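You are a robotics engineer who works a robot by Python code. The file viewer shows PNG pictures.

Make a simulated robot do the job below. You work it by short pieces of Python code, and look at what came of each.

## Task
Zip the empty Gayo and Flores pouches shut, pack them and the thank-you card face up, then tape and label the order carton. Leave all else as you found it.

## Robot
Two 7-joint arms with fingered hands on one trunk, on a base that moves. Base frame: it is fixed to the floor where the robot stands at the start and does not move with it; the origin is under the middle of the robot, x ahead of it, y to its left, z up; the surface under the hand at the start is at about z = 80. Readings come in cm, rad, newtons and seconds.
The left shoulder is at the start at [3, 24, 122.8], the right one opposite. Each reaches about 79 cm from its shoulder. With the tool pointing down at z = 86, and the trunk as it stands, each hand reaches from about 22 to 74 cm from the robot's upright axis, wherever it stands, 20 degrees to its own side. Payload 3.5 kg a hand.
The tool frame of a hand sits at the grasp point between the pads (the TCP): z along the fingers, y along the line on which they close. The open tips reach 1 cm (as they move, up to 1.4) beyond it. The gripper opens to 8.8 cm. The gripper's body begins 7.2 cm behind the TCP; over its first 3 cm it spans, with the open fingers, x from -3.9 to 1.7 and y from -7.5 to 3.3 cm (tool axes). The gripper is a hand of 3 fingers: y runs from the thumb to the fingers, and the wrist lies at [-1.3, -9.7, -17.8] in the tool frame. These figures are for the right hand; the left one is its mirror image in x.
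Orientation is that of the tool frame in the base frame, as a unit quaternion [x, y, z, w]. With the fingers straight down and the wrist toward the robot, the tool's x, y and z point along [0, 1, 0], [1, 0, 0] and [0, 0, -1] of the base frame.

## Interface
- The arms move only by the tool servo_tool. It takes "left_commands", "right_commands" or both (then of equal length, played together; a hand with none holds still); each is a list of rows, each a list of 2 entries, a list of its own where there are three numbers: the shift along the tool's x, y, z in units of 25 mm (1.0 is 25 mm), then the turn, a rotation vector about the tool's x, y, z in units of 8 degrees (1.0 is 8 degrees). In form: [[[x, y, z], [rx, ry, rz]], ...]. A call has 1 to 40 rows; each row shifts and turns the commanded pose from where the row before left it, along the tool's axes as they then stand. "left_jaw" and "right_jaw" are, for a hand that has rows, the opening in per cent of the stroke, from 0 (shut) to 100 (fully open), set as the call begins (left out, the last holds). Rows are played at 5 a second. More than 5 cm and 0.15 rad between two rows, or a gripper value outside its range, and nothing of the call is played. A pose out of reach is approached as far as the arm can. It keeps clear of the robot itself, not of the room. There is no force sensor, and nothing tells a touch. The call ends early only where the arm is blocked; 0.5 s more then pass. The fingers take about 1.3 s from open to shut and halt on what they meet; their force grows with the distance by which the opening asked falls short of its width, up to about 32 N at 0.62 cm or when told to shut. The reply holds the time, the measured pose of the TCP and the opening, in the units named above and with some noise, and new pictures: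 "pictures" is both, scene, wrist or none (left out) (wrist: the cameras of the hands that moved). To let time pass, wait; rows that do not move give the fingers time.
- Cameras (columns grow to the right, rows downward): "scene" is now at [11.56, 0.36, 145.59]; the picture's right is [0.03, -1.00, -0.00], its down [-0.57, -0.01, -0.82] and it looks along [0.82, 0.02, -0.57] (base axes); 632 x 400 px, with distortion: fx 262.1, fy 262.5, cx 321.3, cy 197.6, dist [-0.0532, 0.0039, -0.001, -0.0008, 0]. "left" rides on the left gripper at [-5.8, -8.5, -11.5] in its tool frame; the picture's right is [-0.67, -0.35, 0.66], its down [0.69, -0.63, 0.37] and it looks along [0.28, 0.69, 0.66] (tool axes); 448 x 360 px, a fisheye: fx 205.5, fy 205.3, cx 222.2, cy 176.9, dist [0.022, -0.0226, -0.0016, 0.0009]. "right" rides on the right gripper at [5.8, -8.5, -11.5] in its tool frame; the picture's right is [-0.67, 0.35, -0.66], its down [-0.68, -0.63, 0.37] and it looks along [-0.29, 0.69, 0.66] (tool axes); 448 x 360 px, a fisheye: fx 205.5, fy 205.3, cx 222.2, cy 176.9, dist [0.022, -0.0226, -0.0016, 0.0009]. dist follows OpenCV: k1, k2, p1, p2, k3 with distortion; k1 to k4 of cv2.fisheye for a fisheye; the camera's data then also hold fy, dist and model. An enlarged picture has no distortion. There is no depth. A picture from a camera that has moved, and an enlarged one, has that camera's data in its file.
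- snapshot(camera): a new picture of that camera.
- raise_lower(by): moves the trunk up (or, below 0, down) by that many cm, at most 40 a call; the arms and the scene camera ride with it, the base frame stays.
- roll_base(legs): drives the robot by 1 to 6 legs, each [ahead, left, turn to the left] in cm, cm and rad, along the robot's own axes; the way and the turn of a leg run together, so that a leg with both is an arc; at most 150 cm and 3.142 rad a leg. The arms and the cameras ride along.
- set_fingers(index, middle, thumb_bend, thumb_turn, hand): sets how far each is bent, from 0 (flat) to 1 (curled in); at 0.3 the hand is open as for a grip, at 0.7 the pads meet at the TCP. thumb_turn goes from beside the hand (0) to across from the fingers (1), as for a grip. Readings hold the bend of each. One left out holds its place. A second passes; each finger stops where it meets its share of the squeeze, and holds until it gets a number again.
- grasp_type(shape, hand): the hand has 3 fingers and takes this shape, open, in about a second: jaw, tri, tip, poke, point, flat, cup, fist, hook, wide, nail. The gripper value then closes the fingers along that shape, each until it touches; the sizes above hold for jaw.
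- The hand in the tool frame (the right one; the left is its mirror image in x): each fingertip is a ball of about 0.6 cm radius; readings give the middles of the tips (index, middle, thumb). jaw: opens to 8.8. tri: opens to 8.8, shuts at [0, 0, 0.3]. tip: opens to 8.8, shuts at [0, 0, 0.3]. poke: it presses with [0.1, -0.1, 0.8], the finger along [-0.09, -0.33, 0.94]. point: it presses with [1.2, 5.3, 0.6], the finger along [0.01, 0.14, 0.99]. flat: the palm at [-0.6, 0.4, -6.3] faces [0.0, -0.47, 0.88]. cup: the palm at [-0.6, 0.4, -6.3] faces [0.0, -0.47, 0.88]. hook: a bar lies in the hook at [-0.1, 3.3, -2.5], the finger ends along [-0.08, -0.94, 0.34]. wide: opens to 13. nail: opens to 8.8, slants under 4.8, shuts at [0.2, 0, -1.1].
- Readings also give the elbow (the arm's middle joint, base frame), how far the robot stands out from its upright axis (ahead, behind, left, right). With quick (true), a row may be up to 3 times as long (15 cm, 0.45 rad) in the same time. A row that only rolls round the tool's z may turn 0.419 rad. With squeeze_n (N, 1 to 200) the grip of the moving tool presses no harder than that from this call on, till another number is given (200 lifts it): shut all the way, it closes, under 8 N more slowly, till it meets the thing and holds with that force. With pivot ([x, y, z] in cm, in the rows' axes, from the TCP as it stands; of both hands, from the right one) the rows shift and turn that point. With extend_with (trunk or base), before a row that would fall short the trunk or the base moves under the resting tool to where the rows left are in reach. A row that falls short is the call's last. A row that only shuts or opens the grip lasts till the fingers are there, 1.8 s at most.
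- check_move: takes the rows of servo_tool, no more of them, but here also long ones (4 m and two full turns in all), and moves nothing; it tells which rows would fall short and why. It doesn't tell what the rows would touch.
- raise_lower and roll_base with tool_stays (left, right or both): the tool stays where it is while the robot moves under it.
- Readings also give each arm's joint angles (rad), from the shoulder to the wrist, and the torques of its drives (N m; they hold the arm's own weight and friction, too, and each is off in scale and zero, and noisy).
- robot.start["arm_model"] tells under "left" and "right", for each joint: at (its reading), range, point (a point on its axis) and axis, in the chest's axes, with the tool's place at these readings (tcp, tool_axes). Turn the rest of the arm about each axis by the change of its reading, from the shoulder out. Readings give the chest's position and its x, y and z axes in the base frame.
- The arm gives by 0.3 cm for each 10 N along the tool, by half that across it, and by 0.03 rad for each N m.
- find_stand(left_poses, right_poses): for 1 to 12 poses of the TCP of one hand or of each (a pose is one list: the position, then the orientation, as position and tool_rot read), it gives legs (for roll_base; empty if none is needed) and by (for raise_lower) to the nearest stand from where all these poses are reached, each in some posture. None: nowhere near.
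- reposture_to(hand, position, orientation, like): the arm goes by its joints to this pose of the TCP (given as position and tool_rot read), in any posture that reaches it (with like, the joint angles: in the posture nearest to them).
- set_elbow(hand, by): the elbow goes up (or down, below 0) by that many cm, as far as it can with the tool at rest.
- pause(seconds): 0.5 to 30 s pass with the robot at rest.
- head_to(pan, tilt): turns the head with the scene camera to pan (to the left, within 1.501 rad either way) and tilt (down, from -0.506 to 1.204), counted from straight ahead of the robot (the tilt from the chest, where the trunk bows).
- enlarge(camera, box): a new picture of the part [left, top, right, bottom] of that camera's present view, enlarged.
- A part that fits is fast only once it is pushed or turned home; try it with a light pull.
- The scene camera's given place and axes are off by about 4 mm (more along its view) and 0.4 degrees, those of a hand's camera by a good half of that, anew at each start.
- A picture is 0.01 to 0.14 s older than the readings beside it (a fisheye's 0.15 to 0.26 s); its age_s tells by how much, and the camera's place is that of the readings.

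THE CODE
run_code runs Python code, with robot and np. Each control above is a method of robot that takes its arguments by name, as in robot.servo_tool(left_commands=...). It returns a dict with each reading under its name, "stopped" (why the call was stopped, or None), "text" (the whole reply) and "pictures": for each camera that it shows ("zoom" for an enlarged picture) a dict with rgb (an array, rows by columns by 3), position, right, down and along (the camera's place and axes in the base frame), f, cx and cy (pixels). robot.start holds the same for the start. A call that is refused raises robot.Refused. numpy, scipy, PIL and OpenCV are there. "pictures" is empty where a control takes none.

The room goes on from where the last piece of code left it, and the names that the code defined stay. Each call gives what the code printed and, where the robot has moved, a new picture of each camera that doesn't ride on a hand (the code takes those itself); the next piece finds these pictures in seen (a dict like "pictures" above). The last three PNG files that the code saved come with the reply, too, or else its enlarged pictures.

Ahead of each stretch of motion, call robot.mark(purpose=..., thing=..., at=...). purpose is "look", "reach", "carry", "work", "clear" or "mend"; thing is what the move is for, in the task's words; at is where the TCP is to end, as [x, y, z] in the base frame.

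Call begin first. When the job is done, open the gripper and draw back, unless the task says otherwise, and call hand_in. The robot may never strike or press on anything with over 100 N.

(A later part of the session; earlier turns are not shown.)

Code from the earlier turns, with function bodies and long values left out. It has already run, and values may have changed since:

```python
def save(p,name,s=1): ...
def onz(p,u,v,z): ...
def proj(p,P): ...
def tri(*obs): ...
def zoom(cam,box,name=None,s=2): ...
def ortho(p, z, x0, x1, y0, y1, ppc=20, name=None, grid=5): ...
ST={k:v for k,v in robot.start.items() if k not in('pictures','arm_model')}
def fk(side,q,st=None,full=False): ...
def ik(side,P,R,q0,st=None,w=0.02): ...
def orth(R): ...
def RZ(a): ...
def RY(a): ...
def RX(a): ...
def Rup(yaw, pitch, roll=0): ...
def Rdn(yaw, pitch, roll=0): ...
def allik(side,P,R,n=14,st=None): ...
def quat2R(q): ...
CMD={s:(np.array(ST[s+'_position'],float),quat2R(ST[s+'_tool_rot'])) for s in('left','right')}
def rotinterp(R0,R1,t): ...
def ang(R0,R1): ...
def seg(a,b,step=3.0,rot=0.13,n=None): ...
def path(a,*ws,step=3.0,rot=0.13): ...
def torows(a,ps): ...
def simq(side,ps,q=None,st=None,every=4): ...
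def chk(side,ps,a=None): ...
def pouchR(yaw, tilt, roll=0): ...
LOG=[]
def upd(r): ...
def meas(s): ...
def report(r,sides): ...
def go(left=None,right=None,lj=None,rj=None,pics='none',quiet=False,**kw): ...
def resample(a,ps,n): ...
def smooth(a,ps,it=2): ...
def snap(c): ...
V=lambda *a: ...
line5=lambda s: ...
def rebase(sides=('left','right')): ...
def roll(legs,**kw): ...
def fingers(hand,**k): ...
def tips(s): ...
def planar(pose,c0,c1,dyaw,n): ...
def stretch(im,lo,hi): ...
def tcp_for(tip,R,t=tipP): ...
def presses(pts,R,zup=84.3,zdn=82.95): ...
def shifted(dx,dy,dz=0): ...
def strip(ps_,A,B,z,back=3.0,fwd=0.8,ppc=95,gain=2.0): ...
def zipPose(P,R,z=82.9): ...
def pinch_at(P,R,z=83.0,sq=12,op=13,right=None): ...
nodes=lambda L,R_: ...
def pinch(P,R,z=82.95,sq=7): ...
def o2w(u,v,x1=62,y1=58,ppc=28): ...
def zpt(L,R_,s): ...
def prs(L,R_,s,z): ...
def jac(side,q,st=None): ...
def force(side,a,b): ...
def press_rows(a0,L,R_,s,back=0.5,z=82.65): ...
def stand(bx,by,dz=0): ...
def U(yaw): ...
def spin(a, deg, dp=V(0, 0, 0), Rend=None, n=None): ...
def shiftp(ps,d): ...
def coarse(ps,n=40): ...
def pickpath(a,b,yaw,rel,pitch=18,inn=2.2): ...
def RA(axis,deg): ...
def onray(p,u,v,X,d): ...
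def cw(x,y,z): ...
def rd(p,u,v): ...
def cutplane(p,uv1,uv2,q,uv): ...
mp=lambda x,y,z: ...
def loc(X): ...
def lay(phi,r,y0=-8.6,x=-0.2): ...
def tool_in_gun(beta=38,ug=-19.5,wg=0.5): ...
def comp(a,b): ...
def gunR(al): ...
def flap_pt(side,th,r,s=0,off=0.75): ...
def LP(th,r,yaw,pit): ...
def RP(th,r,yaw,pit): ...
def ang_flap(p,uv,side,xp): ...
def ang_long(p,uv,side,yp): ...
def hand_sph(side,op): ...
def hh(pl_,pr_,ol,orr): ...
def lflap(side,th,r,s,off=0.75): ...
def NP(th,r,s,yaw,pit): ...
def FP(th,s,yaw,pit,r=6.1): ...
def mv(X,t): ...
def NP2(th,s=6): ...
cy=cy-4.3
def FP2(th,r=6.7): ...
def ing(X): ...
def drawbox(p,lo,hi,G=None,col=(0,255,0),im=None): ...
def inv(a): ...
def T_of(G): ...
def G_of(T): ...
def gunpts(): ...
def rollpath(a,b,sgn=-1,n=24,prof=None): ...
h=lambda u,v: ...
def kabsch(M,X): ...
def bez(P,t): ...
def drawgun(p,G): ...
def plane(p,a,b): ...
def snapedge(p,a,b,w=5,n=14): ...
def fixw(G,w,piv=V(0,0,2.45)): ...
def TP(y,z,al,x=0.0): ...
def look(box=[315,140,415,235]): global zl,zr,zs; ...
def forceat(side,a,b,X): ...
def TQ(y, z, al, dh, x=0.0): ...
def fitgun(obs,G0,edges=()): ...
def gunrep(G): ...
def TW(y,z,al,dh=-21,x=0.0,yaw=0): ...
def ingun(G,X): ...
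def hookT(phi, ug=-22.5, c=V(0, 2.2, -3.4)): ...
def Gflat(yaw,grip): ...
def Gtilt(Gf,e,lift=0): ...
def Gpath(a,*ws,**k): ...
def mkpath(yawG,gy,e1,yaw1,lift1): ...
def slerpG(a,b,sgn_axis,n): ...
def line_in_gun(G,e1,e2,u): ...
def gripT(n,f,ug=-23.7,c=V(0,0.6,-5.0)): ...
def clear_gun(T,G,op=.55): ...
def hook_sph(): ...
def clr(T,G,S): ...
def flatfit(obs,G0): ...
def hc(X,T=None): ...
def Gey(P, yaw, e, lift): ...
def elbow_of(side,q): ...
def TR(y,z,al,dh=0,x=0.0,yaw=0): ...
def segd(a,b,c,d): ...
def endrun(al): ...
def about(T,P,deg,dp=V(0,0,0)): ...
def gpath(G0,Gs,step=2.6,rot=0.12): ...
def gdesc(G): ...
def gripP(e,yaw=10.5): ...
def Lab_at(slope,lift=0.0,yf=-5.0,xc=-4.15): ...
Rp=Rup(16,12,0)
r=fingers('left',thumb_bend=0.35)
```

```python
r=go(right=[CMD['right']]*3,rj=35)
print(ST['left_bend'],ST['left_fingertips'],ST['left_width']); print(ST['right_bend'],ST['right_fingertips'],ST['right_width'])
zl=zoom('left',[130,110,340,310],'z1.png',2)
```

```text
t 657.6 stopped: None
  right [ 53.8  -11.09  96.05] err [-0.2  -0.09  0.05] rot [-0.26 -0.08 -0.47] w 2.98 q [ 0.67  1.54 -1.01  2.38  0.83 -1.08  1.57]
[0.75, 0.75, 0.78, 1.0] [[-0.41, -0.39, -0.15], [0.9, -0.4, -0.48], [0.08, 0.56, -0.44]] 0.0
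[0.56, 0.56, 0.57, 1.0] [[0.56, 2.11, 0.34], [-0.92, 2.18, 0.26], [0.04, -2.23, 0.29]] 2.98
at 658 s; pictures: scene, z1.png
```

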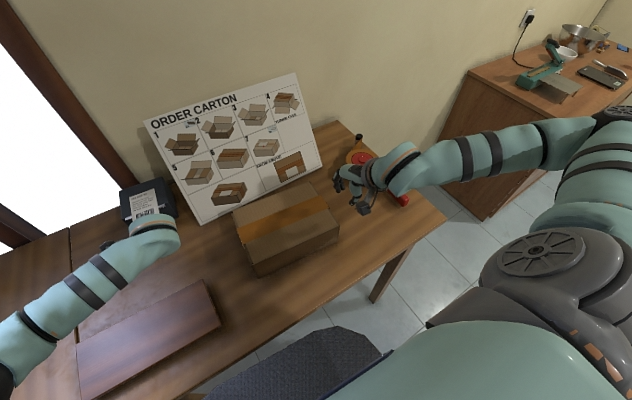

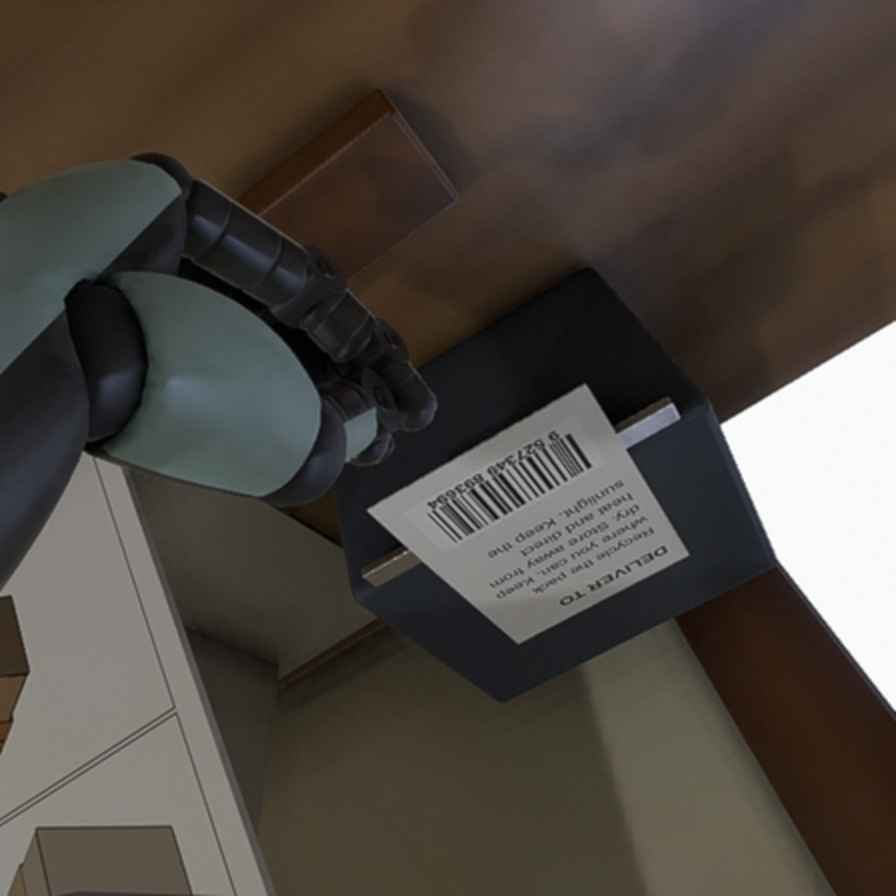

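```python
a=CMD['left']
r=go(left=path(a,(a[0]+V(-0.8,0,3.0),a[1],1.2)))
r=robot.grasp_type(shape='jaw',hand='left'); upd(r)
print(r['time_s'],ST['left_bend'],ST['left_fingertips'],ST['left_width'])
zl=zoom('left',[130,110,340,310],'z1.png',2)
```

```text
t 658.7 stopped: None
  left [72.31 33.29 90.76] err [-0.04 -0.05 -0.14] rot [-0.08 -0.12  0.14] w 0.0 q [ 0.89  0.58 -1.06  1.61  0.79 -1.67 -1.2 ]
659.6 [0.74, 0.74, 0.8, 1.0] [[-0.54, -0.17, -0.26], [0.9, 0.23, -0.69], [0.1, 0.79, -0.53]] 1.34
at 660 s; pictures: scene, z1.png
```

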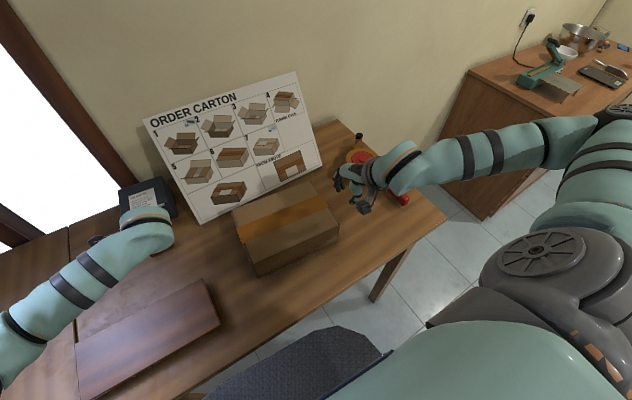

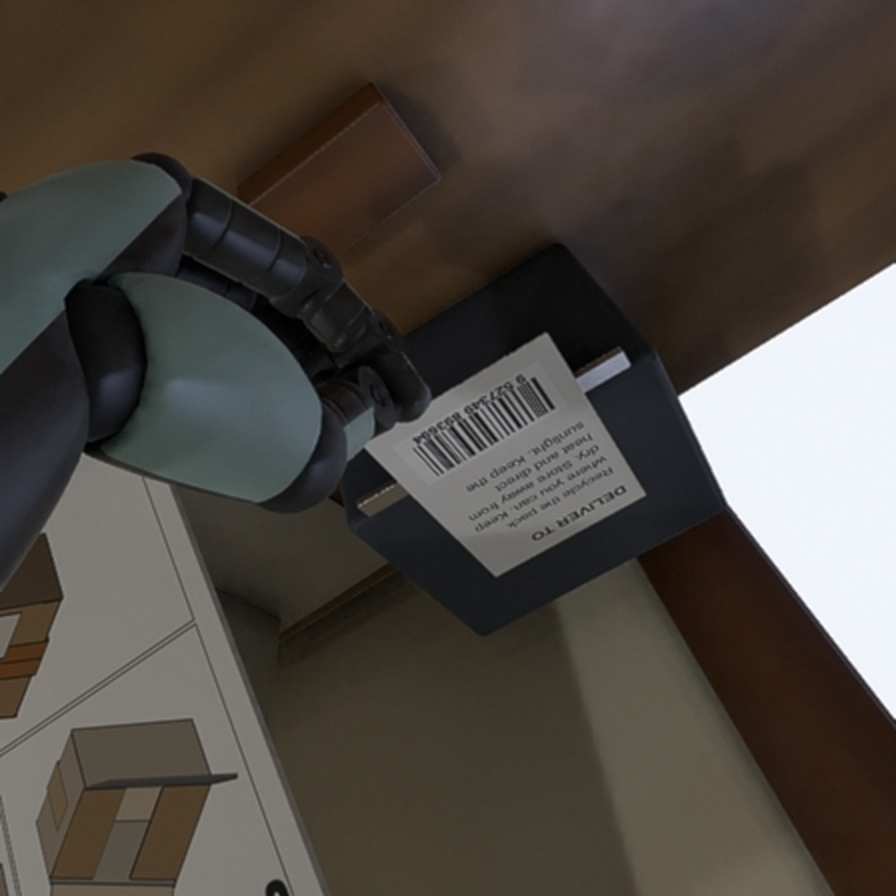

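```python
r=robot.pause(seconds=0.8); upd(r)
print(r['time_s'],ST['left_bend'],ST['left_fingertips'],ST['left_width'])
zl=zoom('left',[170,160,260,250],'z1.png',2)
pr_=snap('right'); print(proj(pr_,[meas('left')[0]]))
ps_=snap('scene'); print(proj(ps_,[meas('left')[0]]))
u,v=proj(pr_,[meas('left')[0]])[0]
if 0<u<448 and 0<v<360: z2=zoom('right',[u-30,v-30,u+30,v+30],'z2.png',2)
```

```text
660.9 [0.31, 0.3, 0.3, 0.97] [[-0.49, 4.74, 0.28], [0.92, 5.02, 0.35], [-0.02, -5.03, 0.07]] 8.69
[[102.68  -8.25]]
[[143.39 220.85]]
at 661 s; pictures: scene, z1.png
```

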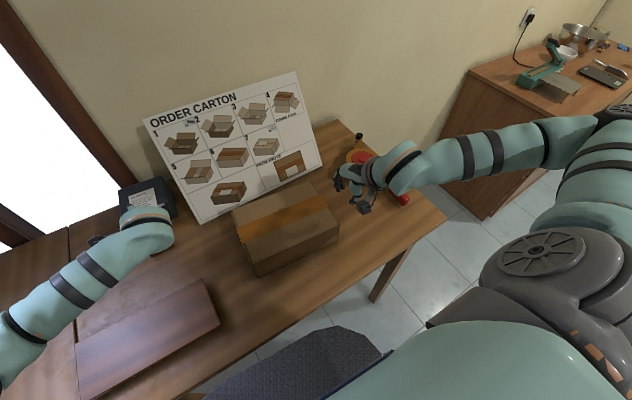

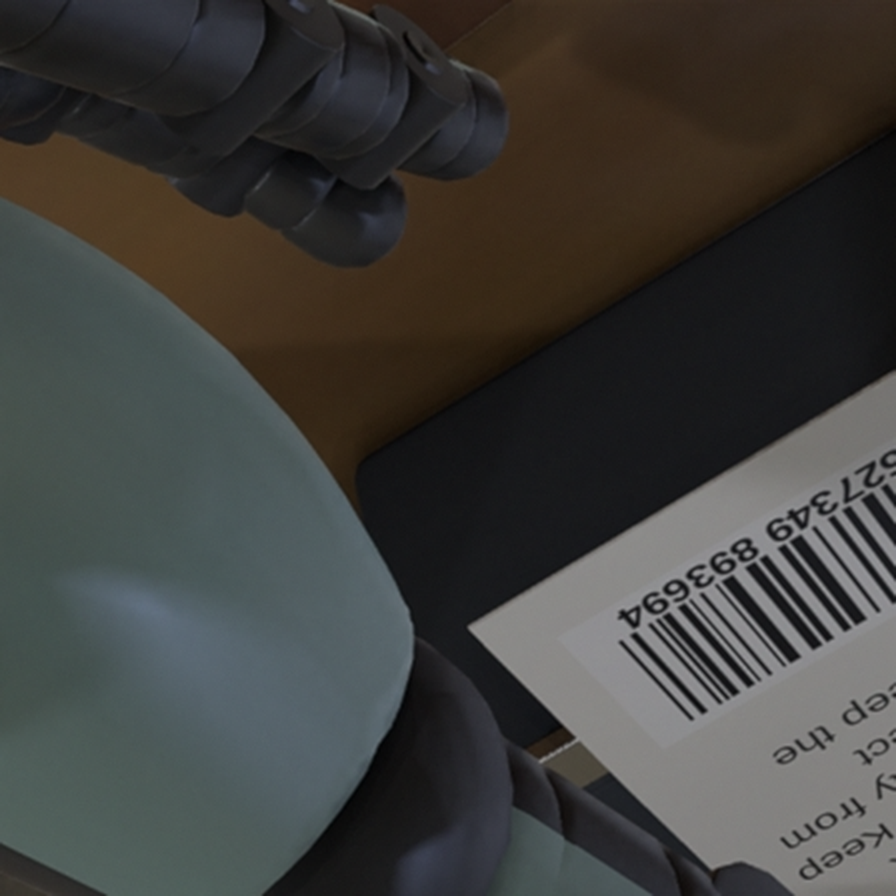

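```python
zl=zoom('left',[200,170,320,290],'z1.png',2)
```

```text
at 661 s; pictures: z1.png
```

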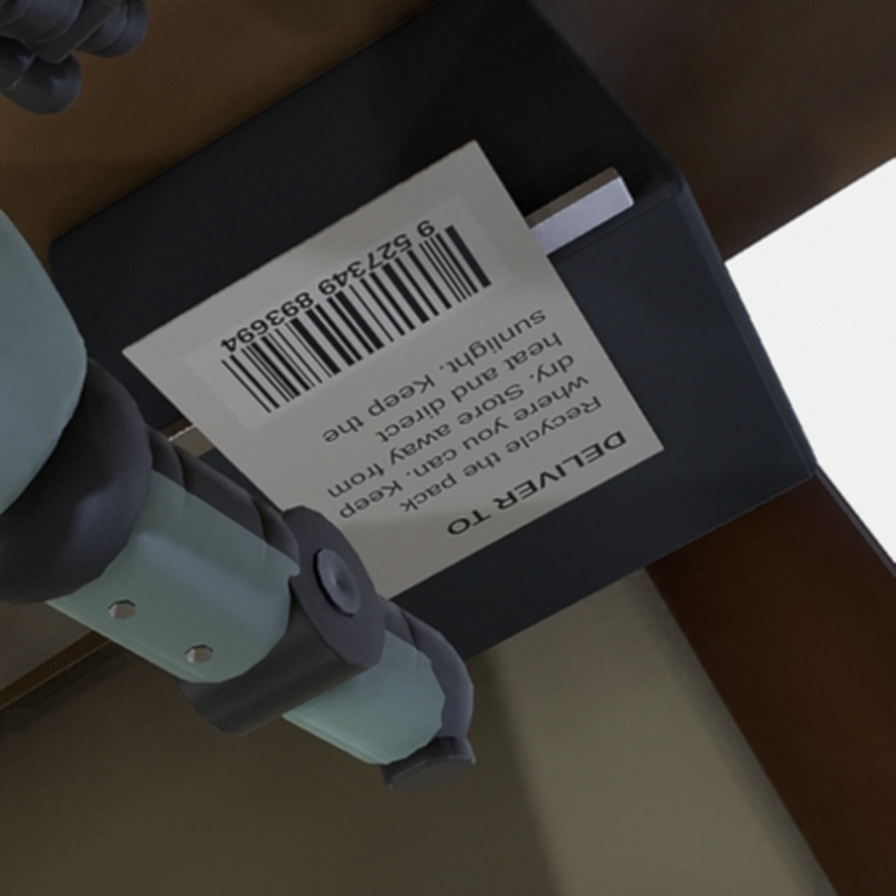

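```python
cl2=[(122,352),(476,141),(665,447)]
for z_ in (87.3,87.6,87.9):
    X=np.array([onz(zl,u,v,z_) for u,v in cl2]); print(z_,X.round(2).tolist(),np.linalg.norm(np.diff(X,axis=0),axis=1).round(2),'bar',onz(zl,615,170,z_).round(2))
Pp=V(76.3,33.85,87.65)
robot.mark(purpose='reach',thing='label',at=[float(x) for x in Pp])
a=CMD['left']
PL=smooth(a,path(a,(a[0]+V(0,0,-0.9),Rp,0.3),(V(73.0,33.4,87.9),Rp,0.6),(V(74.0,33.55,87.7),Rp,0.6)),1)
r=go(left=PL,lj=19,squeeze_n=4)
print(tips('left'))
zl=zoom('left',[170,160,320,300],'z1.png',2)
```

```text
87.3 [[75.79, 30.46, 87.3], [75.7, 36.99, 87.3], [85.65, 37.18, 87.3]] [6.53 9.95] bar [77.85 38.67 87.3 ]
87.6 [[75.48, 30.59, 87.6], [75.39, 36.97, 87.6], [85.13, 37.17, 87.6]] [6.39 9.74] bar [77.5  38.62 87.6 ]
87.9 [[75.17, 30.71, 87.9], [75.09, 36.96, 87.9], [84.61, 37.15, 87.9]] [6.25 9.52] bar [77.14 38.57 87.9 ]
t 662.9 stopped: None
  left [73.81 33.49 87.57] err [-0.19 -0.06 -0.13] rot [-0.13 -0.07  0.32] w 1.57 q [ 0.9   0.54 -1.1   1.45  0.71 -1.52 -1.25]
[[73.72 33.96 86.13]
 [74.01 32.61 86.17]
 [74.43 33.65 89.1 ]]
at 663 s; pictures: scene, z1.png
```

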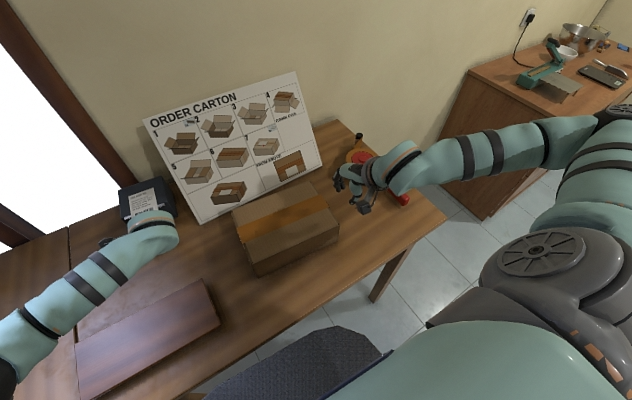

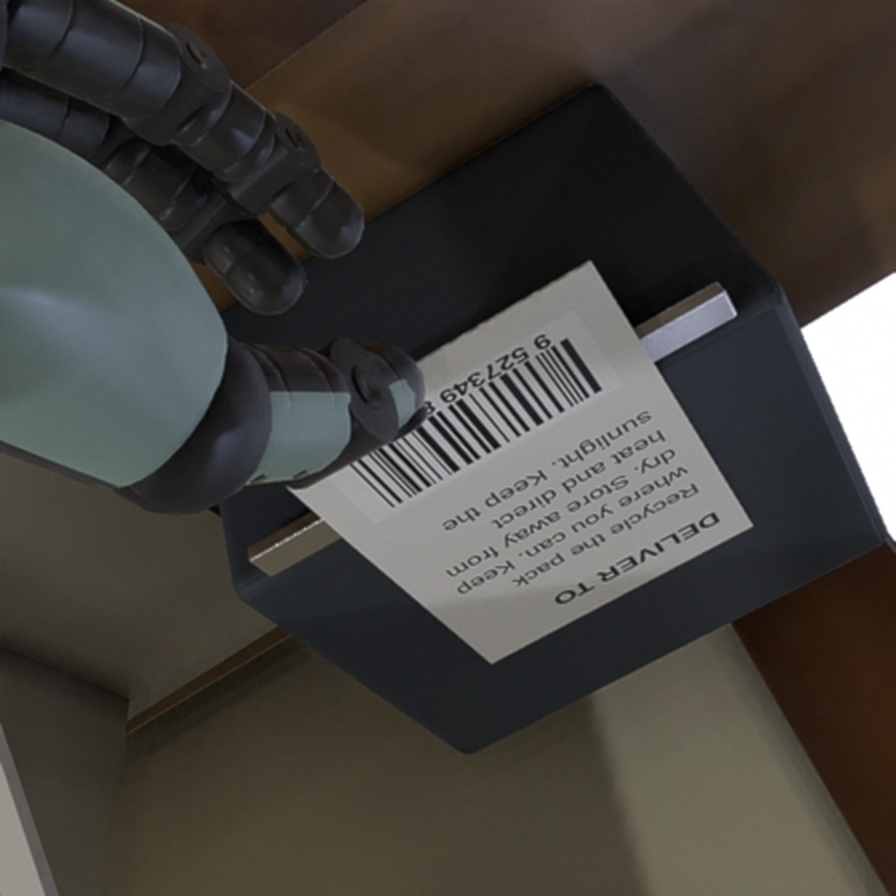

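```python
r=go(left=path(CMD['left'],(V(76.55,33.85,87.6),Rp,0.7)))
print(tips('left'))
z0=zoom('left',[170,160,320,300],'z0.png',2)
r=go(left=[CMD['left']],lj=0,squeeze_n=4)
print(tips('left'),ST['left_fingertips'])
zl=zoom('left',[170,160,320,300],'z1.png',2)
```

```text
t 664.1 stopped: None
  left [76.49 33.91 87.54] err [-0.06  0.06 -0.06] rot [-0.08 -0.01  0.25] w 1.57 q [ 0.94  0.51 -1.1   1.32  0.72 -1.43 -1.32]
[[76.4  34.38 86.1 ]
 [76.69 33.03 86.14]
 [77.11 34.07 89.07]]
t 665.2 stopped: None
  left [76.44 33.93 87.56] err [-0.11  0.08 -0.04] rot [-0.14 -0.08  0.19] w 0.01 q [ 0.94  0.51 -1.1   1.32  0.72 -1.43 -1.32]
[[76.59 34.43 87.32]
 [76.93 33.17 87.13]
 [76.83 34.11 88.16]] [[-0.44, 0.17, 0.33], [0.86, 0.37, 0.34], [-0.06, -0.68, 0.29]]
at 665 s; pictures: scene, z0.png, z1.png
```

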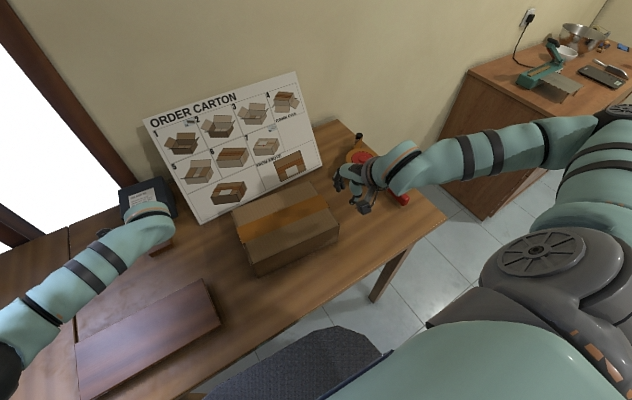

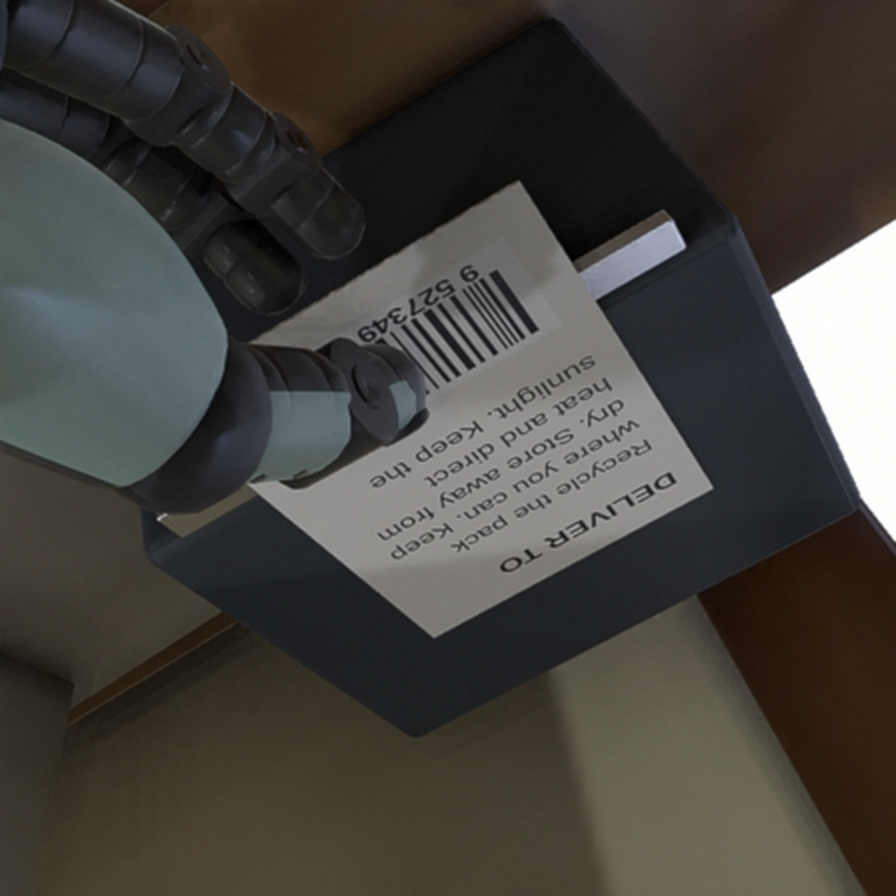

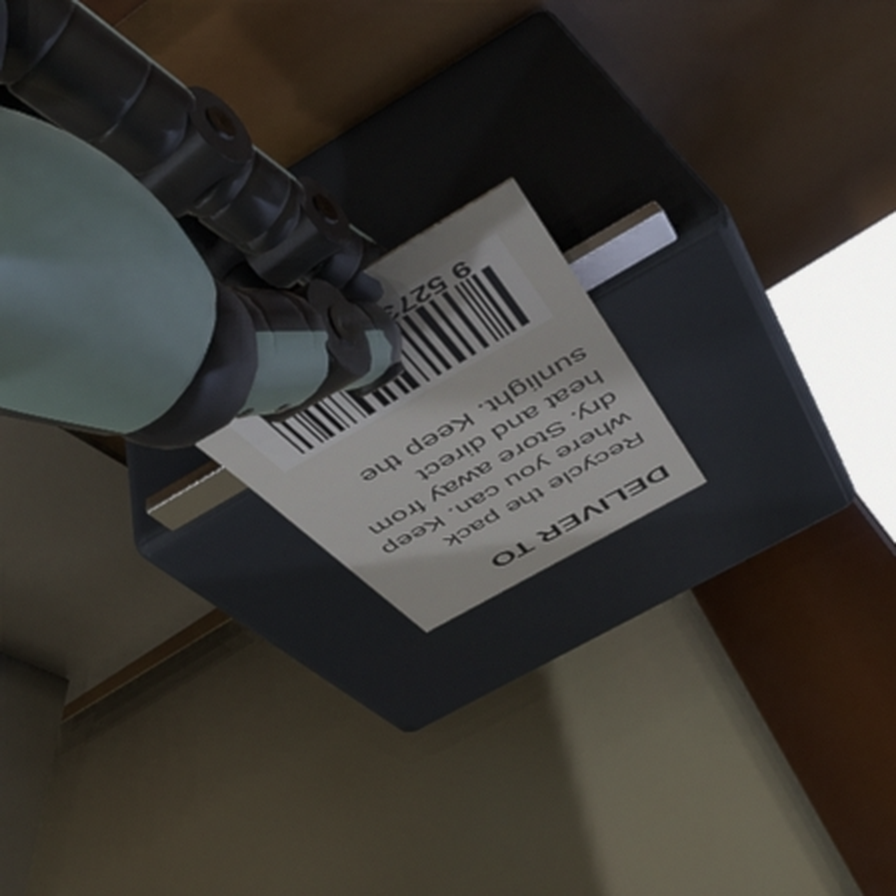

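```python
robot.mark(purpose='carry',thing='label',at=[56.0,7.0,92.5])
a=CMD['left']; Rq=Rup(16,6,0)
PL=path(a,(a[0]+V(-0.5,0,0.8),rotinterp(a[1],Rq,.3),0.35),(a[0]+V(-2.5,0,3.2),Rq,0.7))
r=go(left=PL)
print(ST['left_fingertips'])
zl=zoom('left',[170,150,330,310],'z1.png',2)
```

```text
t 667.2 stopped: None
  left [73.8  33.85 90.8 ] err [-0.25  0.    0.  ] rot [-0.19 -0.01  0.12] w 0.01 q [ 0.89  0.57 -1.09  1.54  0.65 -1.59 -1.19]
[[-0.44, 0.17, 0.33], [0.89, 0.52, 0.29], [0.02, -0.63, 0.32]]
at 667 s; pictures: scene, z1.png
```

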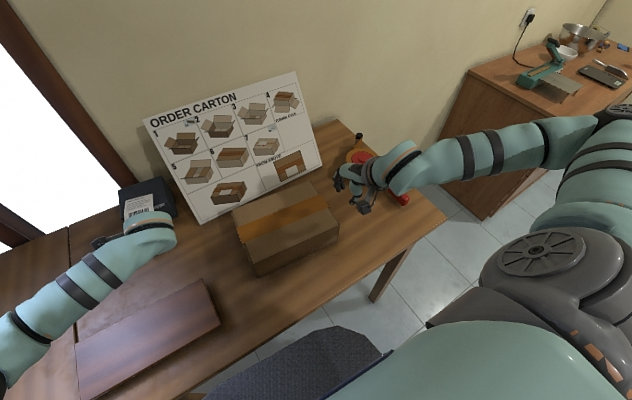

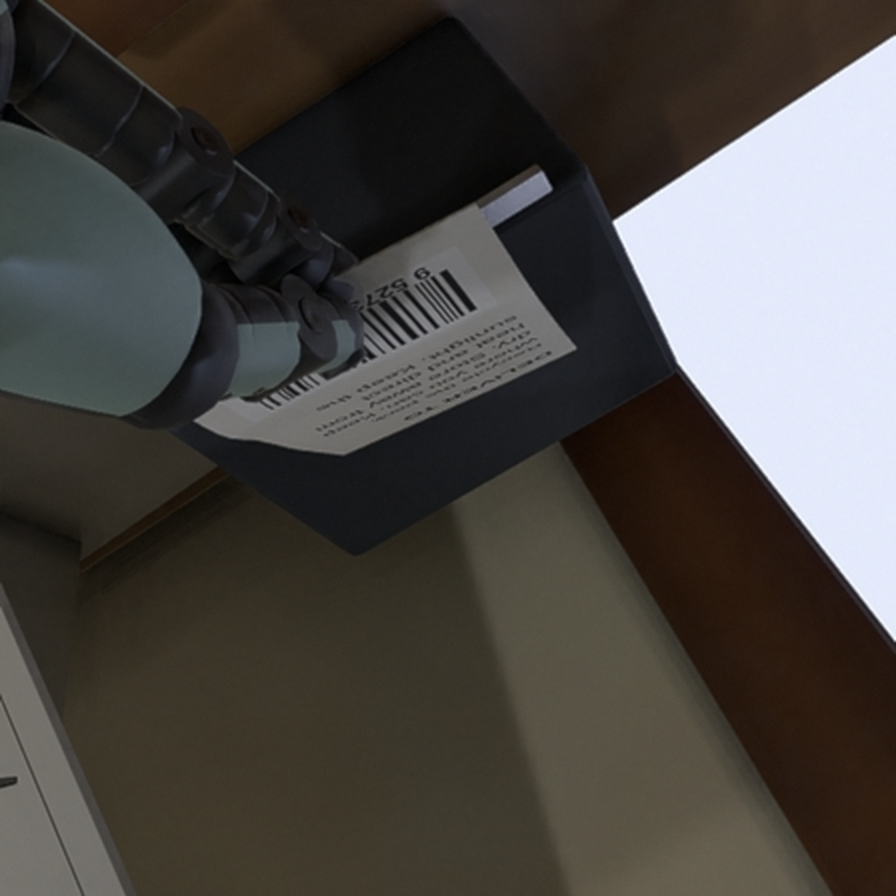

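```python
a=CMD['left']
W1=(a[0]+V(-3,0,5.5),Rup(14,4,0),1.3); W2=(V(64,28,99.5),Rup(-25,4,0),2.0); W3=(V(57.5,14,99),Rup(-72,4,0),2.0)
PL=smooth(a,path(a,W1,W2,W3,rot=0.11),2); print(len(PL)); simq('left',PL,every=5)
r=go(left=PL)
print(ST['left_fingertips'])
pl_=snap('left'); pr_=snap('right'); save(pl_,'l.png',2); save(pr_,'r.png',2)
zs=zoom('scene',[190,160,350,285],'z1.png',2)
```

```text
20
0 [73.45 33.85 91.9 ] [ 0.89  0.59 -1.08  1.58  0.66 -1.62 -1.19] 0.0
5 [70.02 32.96 96.72] [ 0.87  0.71 -1.05  1.87  0.73 -1.72 -1.22] 0.0
10 [65.02 28.78 99.01] [ 0.88  0.93 -1.12  2.14  0.72 -1.33 -1.59] 0.0
15 [60.75 21.   99.25] [ 1.    0.96 -1.25  2.15  0.81 -0.89 -2.09] 0.0
19 [57.5 14.  99. ] [ 1.23  0.87 -1.47  2.02  1.11 -0.56 -2.63] 0.0
t 671.7 stopped: None
  left [57.47 13.89 98.84] err [-0.03 -0.11 -0.16] rot [-0.34 -0.28  0.15] w 0.01 q [ 1.25  0.88 -1.49  2.03  1.06 -0.54 -2.58]
[[-0.44, 0.17, 0.33], [0.9, 0.44, 0.25], [0.02, -0.63, 0.32]]
at 672 s; pictures: scene, l.png, r.png, z1.png
```

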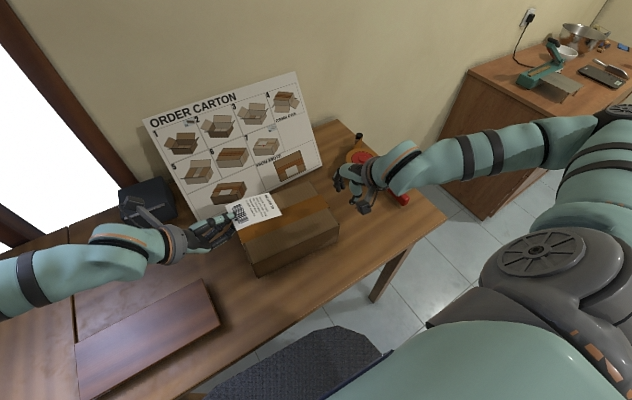

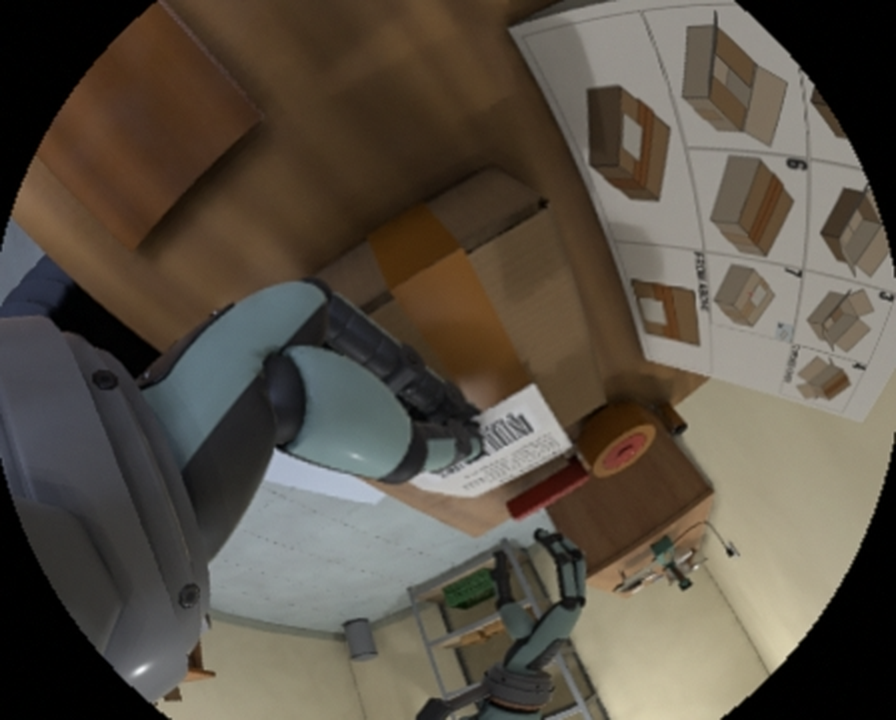

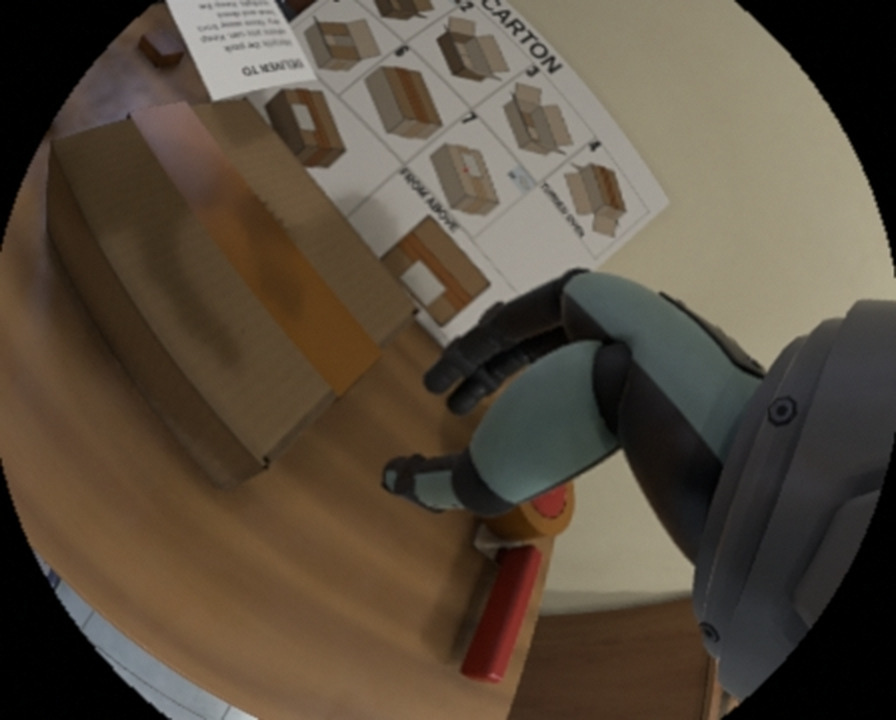

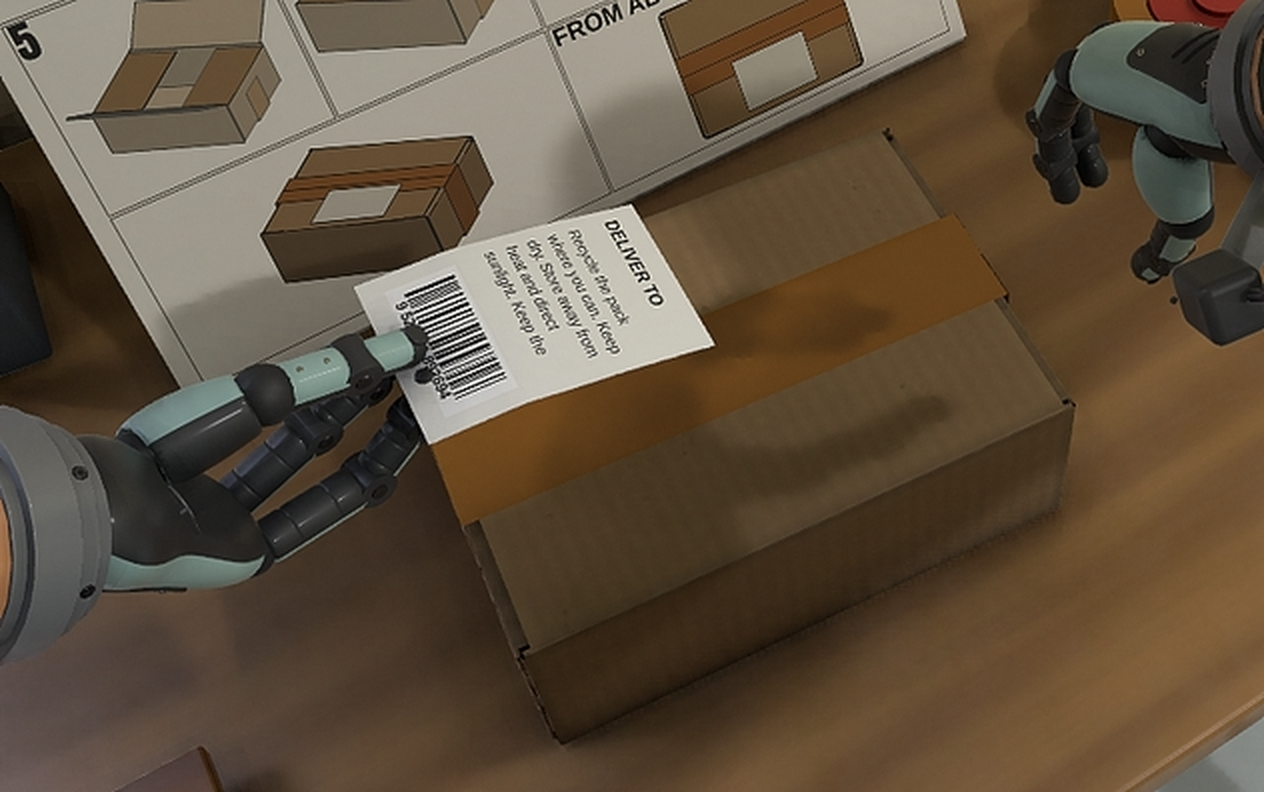

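```python
zl=zoom('left',[195,175,305,265],'z1.png',2)
zr=zoom('right',[60,0,180,110],'z2.png',2)
zp=zoom('right',[195,55,285,125],'z3.png',2)
```

```text
at 672 s; pictures: z1.png, z2.png, z3.png
```

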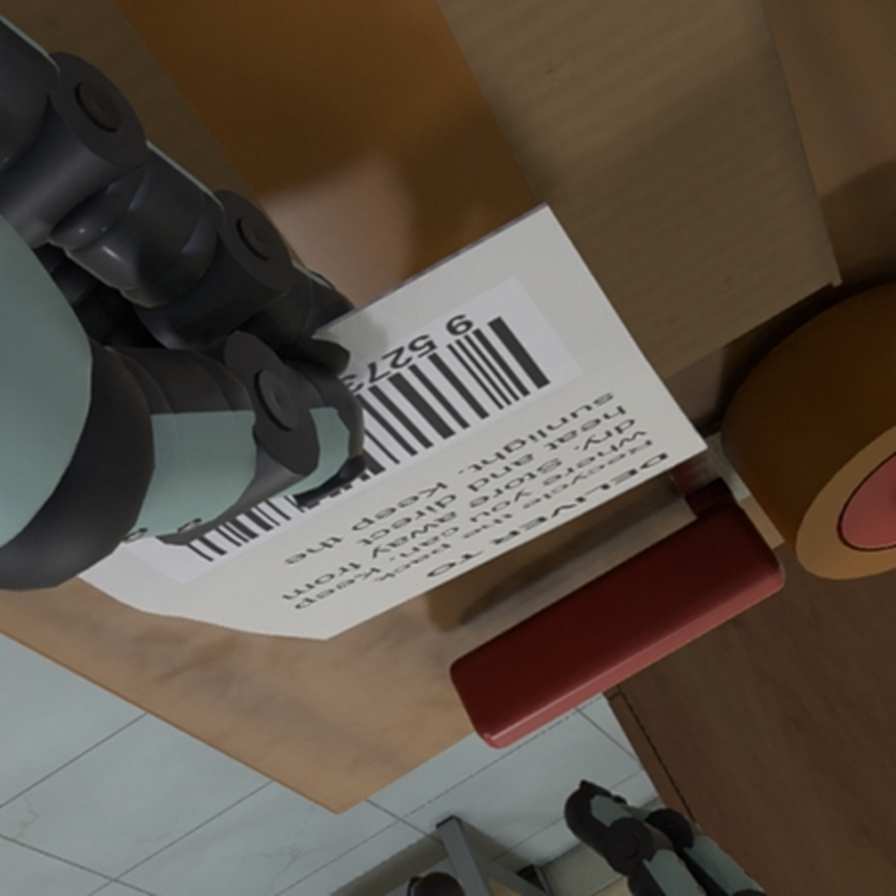

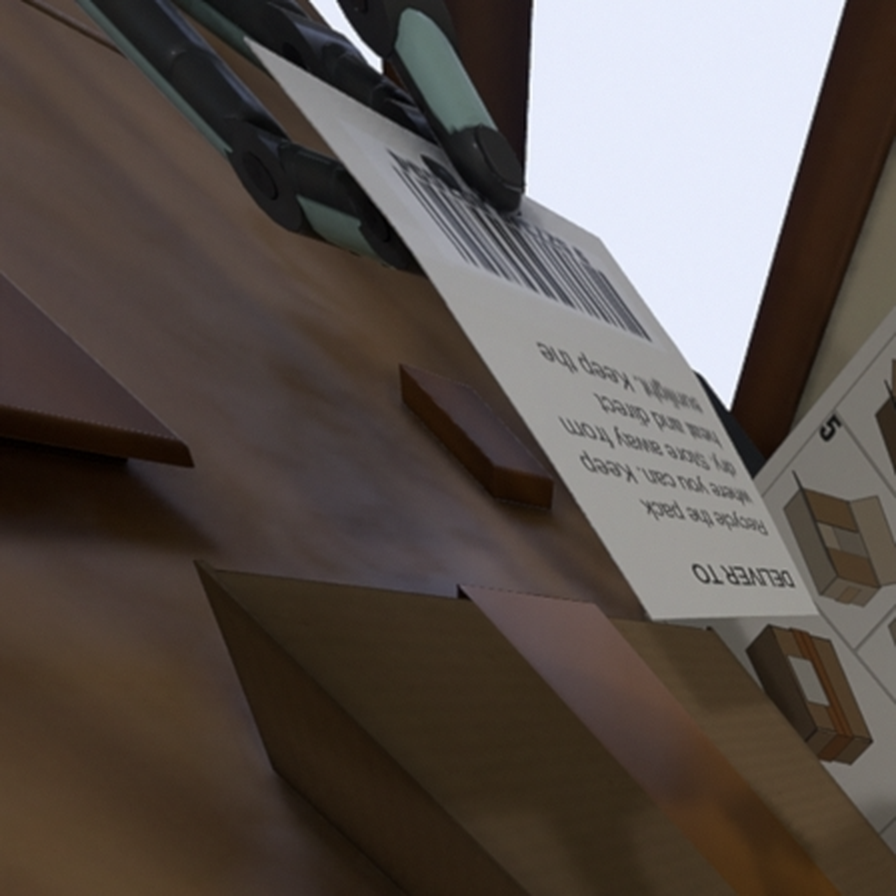

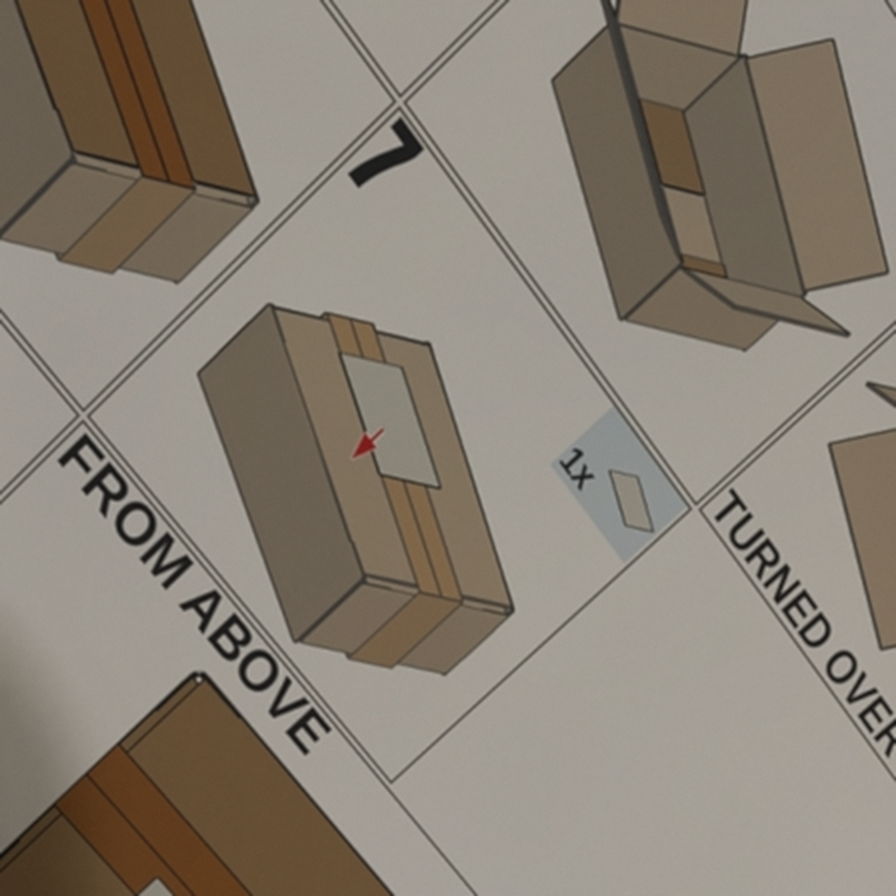

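```python
NL=tri((zl,548,204),(zs,354,286),(zr,600,238)); NR=tri((zs,429,445),(zr,246,38))
FL=tri((zl,707,448),(zs,633,204),(zr,817,616)); FR=tri((zl,327,639),(zs,714,347),(zr,650,620))
print(NL,NR,FL,FR,sep='\n')
print('no right cam',tri((zl,548,204),(zs,354,286)),tri((zl,707,448),(zs,633,204)),tri((zl,327,639),(zs,714,347)))
L4=np.array([NL[0],NR[0],FR[0],FL[0]]); print(np.linalg.norm(L4-np.roll(L4,1,0),axis=1))
Tm=meas('left'); print('in tool',((L4-Tm[0])@Tm[1]).round(2))
for nm,(u,v) in dict(nl=(525,652),nr=(1073,403),fr=(888,133),tnl=(465,524),tnr=(1006,295),tfr=(955,214)).items(): print(nm,loc(onz(zs,u,v,88.5)))
print('tri carton nl',loc(tri((zs,525,652),(zr,198,563))[0]),'tape nl',loc(tri((zs,465,524),(zr,457,585))[0]),'fr',loc(tri((zs,888,133),(zl,838,286))[0]))
print('left cam: far-left corner',loc(onz(pl_,273,102,88.5)),'tape',loc(onz(pl_,195,146,88.5)),loc(onz(pl_,232,125,88.5)),'far right',loc(onz(zl,838,286,88.5)))
```

```text
(array([60.65, 14.62, 99.57]), np.float64(0.28))
(array([54.01, 14.08, 99.26]), np.float64(0.1))
(array([61.36,  4.93, 97.48]), np.float64(0.32))
(array([54.9 ,  4.63, 96.8 ]), np.float64(0.25))
no right cam (array([60.7 , 14.51, 99.27]), np.float64(0.14)) (array([61.42,  4.76, 97.22]), np.float64(0.21)) (array([54.87,  4.5 , 96.59]), np.float64(0.15))
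[9.94 6.67 9.8  6.5 ]
in tool [[-3.25 -0.74  0.25]
 [ 3.23 -0.35 -1.28]
 [ 5.33  1.52  8.11]
 [-0.9   0.75  9.8 ]]
nl [-8.4 11.  88.5]
nr [ -8.49 -11.46  88.5 ]
fr [  7.52 -11.45  88.5 ]
tnl [-2.59 11.27 88.5 ]
tnr [ -2.69 -11.71  88.5 ]
tfr [  2.06 -11.89  88.5 ]
tri carton nl [-8.65 10.99 88.91] tape nl [-2.93 11.26 89.05] fr [  7.37 -11.4   88.43]
left cam: far-left corner [ 7.38 11.09 88.5 ] tape [-2.83 11.56 88.5 ] [ 1.89 11.28 88.5 ] far right [  7.19 -11.05  88.5 ]
at 672 s; pictures: none, as the robot has not moved
```

```python
Lt=(L4-Tm[0])@Tm[1]
fm=(Lt[2]+Lt[3])/2; nm_=(Lt[0]+Lt[1])/2
ex=fm-nm_; ex/=np.linalg.norm(ex); ey=0.7*(Lt[3]-Lt[2])+0.3*(Lt[0]-Lt[1]); ey-=ex*(ey@ex); ey/=np.linalg.norm(ey)
LT=(fm,np.c_[ex,ey,np.cross(ex,ey)])      # label frame (origin: middle of the free edge) in the tool
xc,yf=-4.4,-5.15
def TLab(slope,lift,dx=0,dy=0,dyaw=0):
    return comp((cw(xc+dx,yf+dy,88.6+lift),RZ(cy-90.2+dyaw)@RY(slope)),inv(LT))
T1=TLab(29,1.0); print(loc(T1[0]),T1[1].round(2))
S_=hand_sph('left',0.0)
T0=TLab(29,0); X=T0[0]+S_[:,:3]@T0[1].T; print((X[:,2]-S_[:,3]).round(1))
Rr=Rdn(0,88)
Tr1=(cw(xc,-8.5,93.5),Rr); Tr2=(cw(xc,-3.6,89.2),Rr)
print(hh(T0,Tr2,0.1,0.35),hh(T1,Tr1,0.1,0.35))
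a=CMD['left']
PL=smooth(a,path(a,(T1[0]+V(0.2,1.0,2.2),T1[1],1.2),(T1[0],T1[1],0.7),rot=0.07),1)
a=CMD['right']; PR=path(a,(Tr1[0],Tr1[1],0.6))
print(len(PL),len(PR)); simq('left',PL,every=4)
r=go(left=PL,right=PR)
zs=zoom('scene',[225,185,345,280],'z1.png',2)
zl=zoom('left',[195,175,305,265],'z2.png',2)
pr_=snap('right'); save(pr_,'r.png',2)
```

```text
[-4.31  3.19 93.7 ] [[-0.96 -0.1   0.24]
 [-0.26  0.33 -0.91]
 [ 0.01 -0.94 -0.34]]
[ 91.4  91.4  89.9  89.   89.8  90.8  93.4  92.6  94.   96.1  97.   97.3 100.1 102.9 102.3 102.6]
(4.4, (7, 5)) (9.5, (11, 14))
11 11
0 [57.27 13.01 98.56] [ 1.29  0.84 -1.52  2.    1.12 -0.57 -2.57] 0.0
4 [56.33  9.04 96.78] [ 1.41  0.67 -1.58  1.91  1.27 -0.73 -2.51] 0.0
8 [55.76  6.56 94.8 ] [ 1.45  0.55 -1.62  1.82  1.34 -0.79 -2.5 ] 0.0
10 [55.66  6.06 93.7 ] [ 1.43  0.52 -1.62  1.79  1.31 -0.79 -2.49] 0.0
t 674.4 stopped: None
  left [55.59  5.98 93.79] err [-0.07 -0.08  0.09] rot [ 0.06 -0.28  0.25] w 0.01 q [ 1.42  0.52 -1.61  1.8   1.29 -0.81 -2.46]
  right [55.53 -5.67 93.52] err [-0.08 -0.04  0.02] rot [-0.07 -0.19 -0.65] w 2.98 q [ 0.74  1.23 -1.05  2.32  0.91 -1.5   1.83]
at 674 s; pictures: scene, z1.png, z2.png, r.png
```

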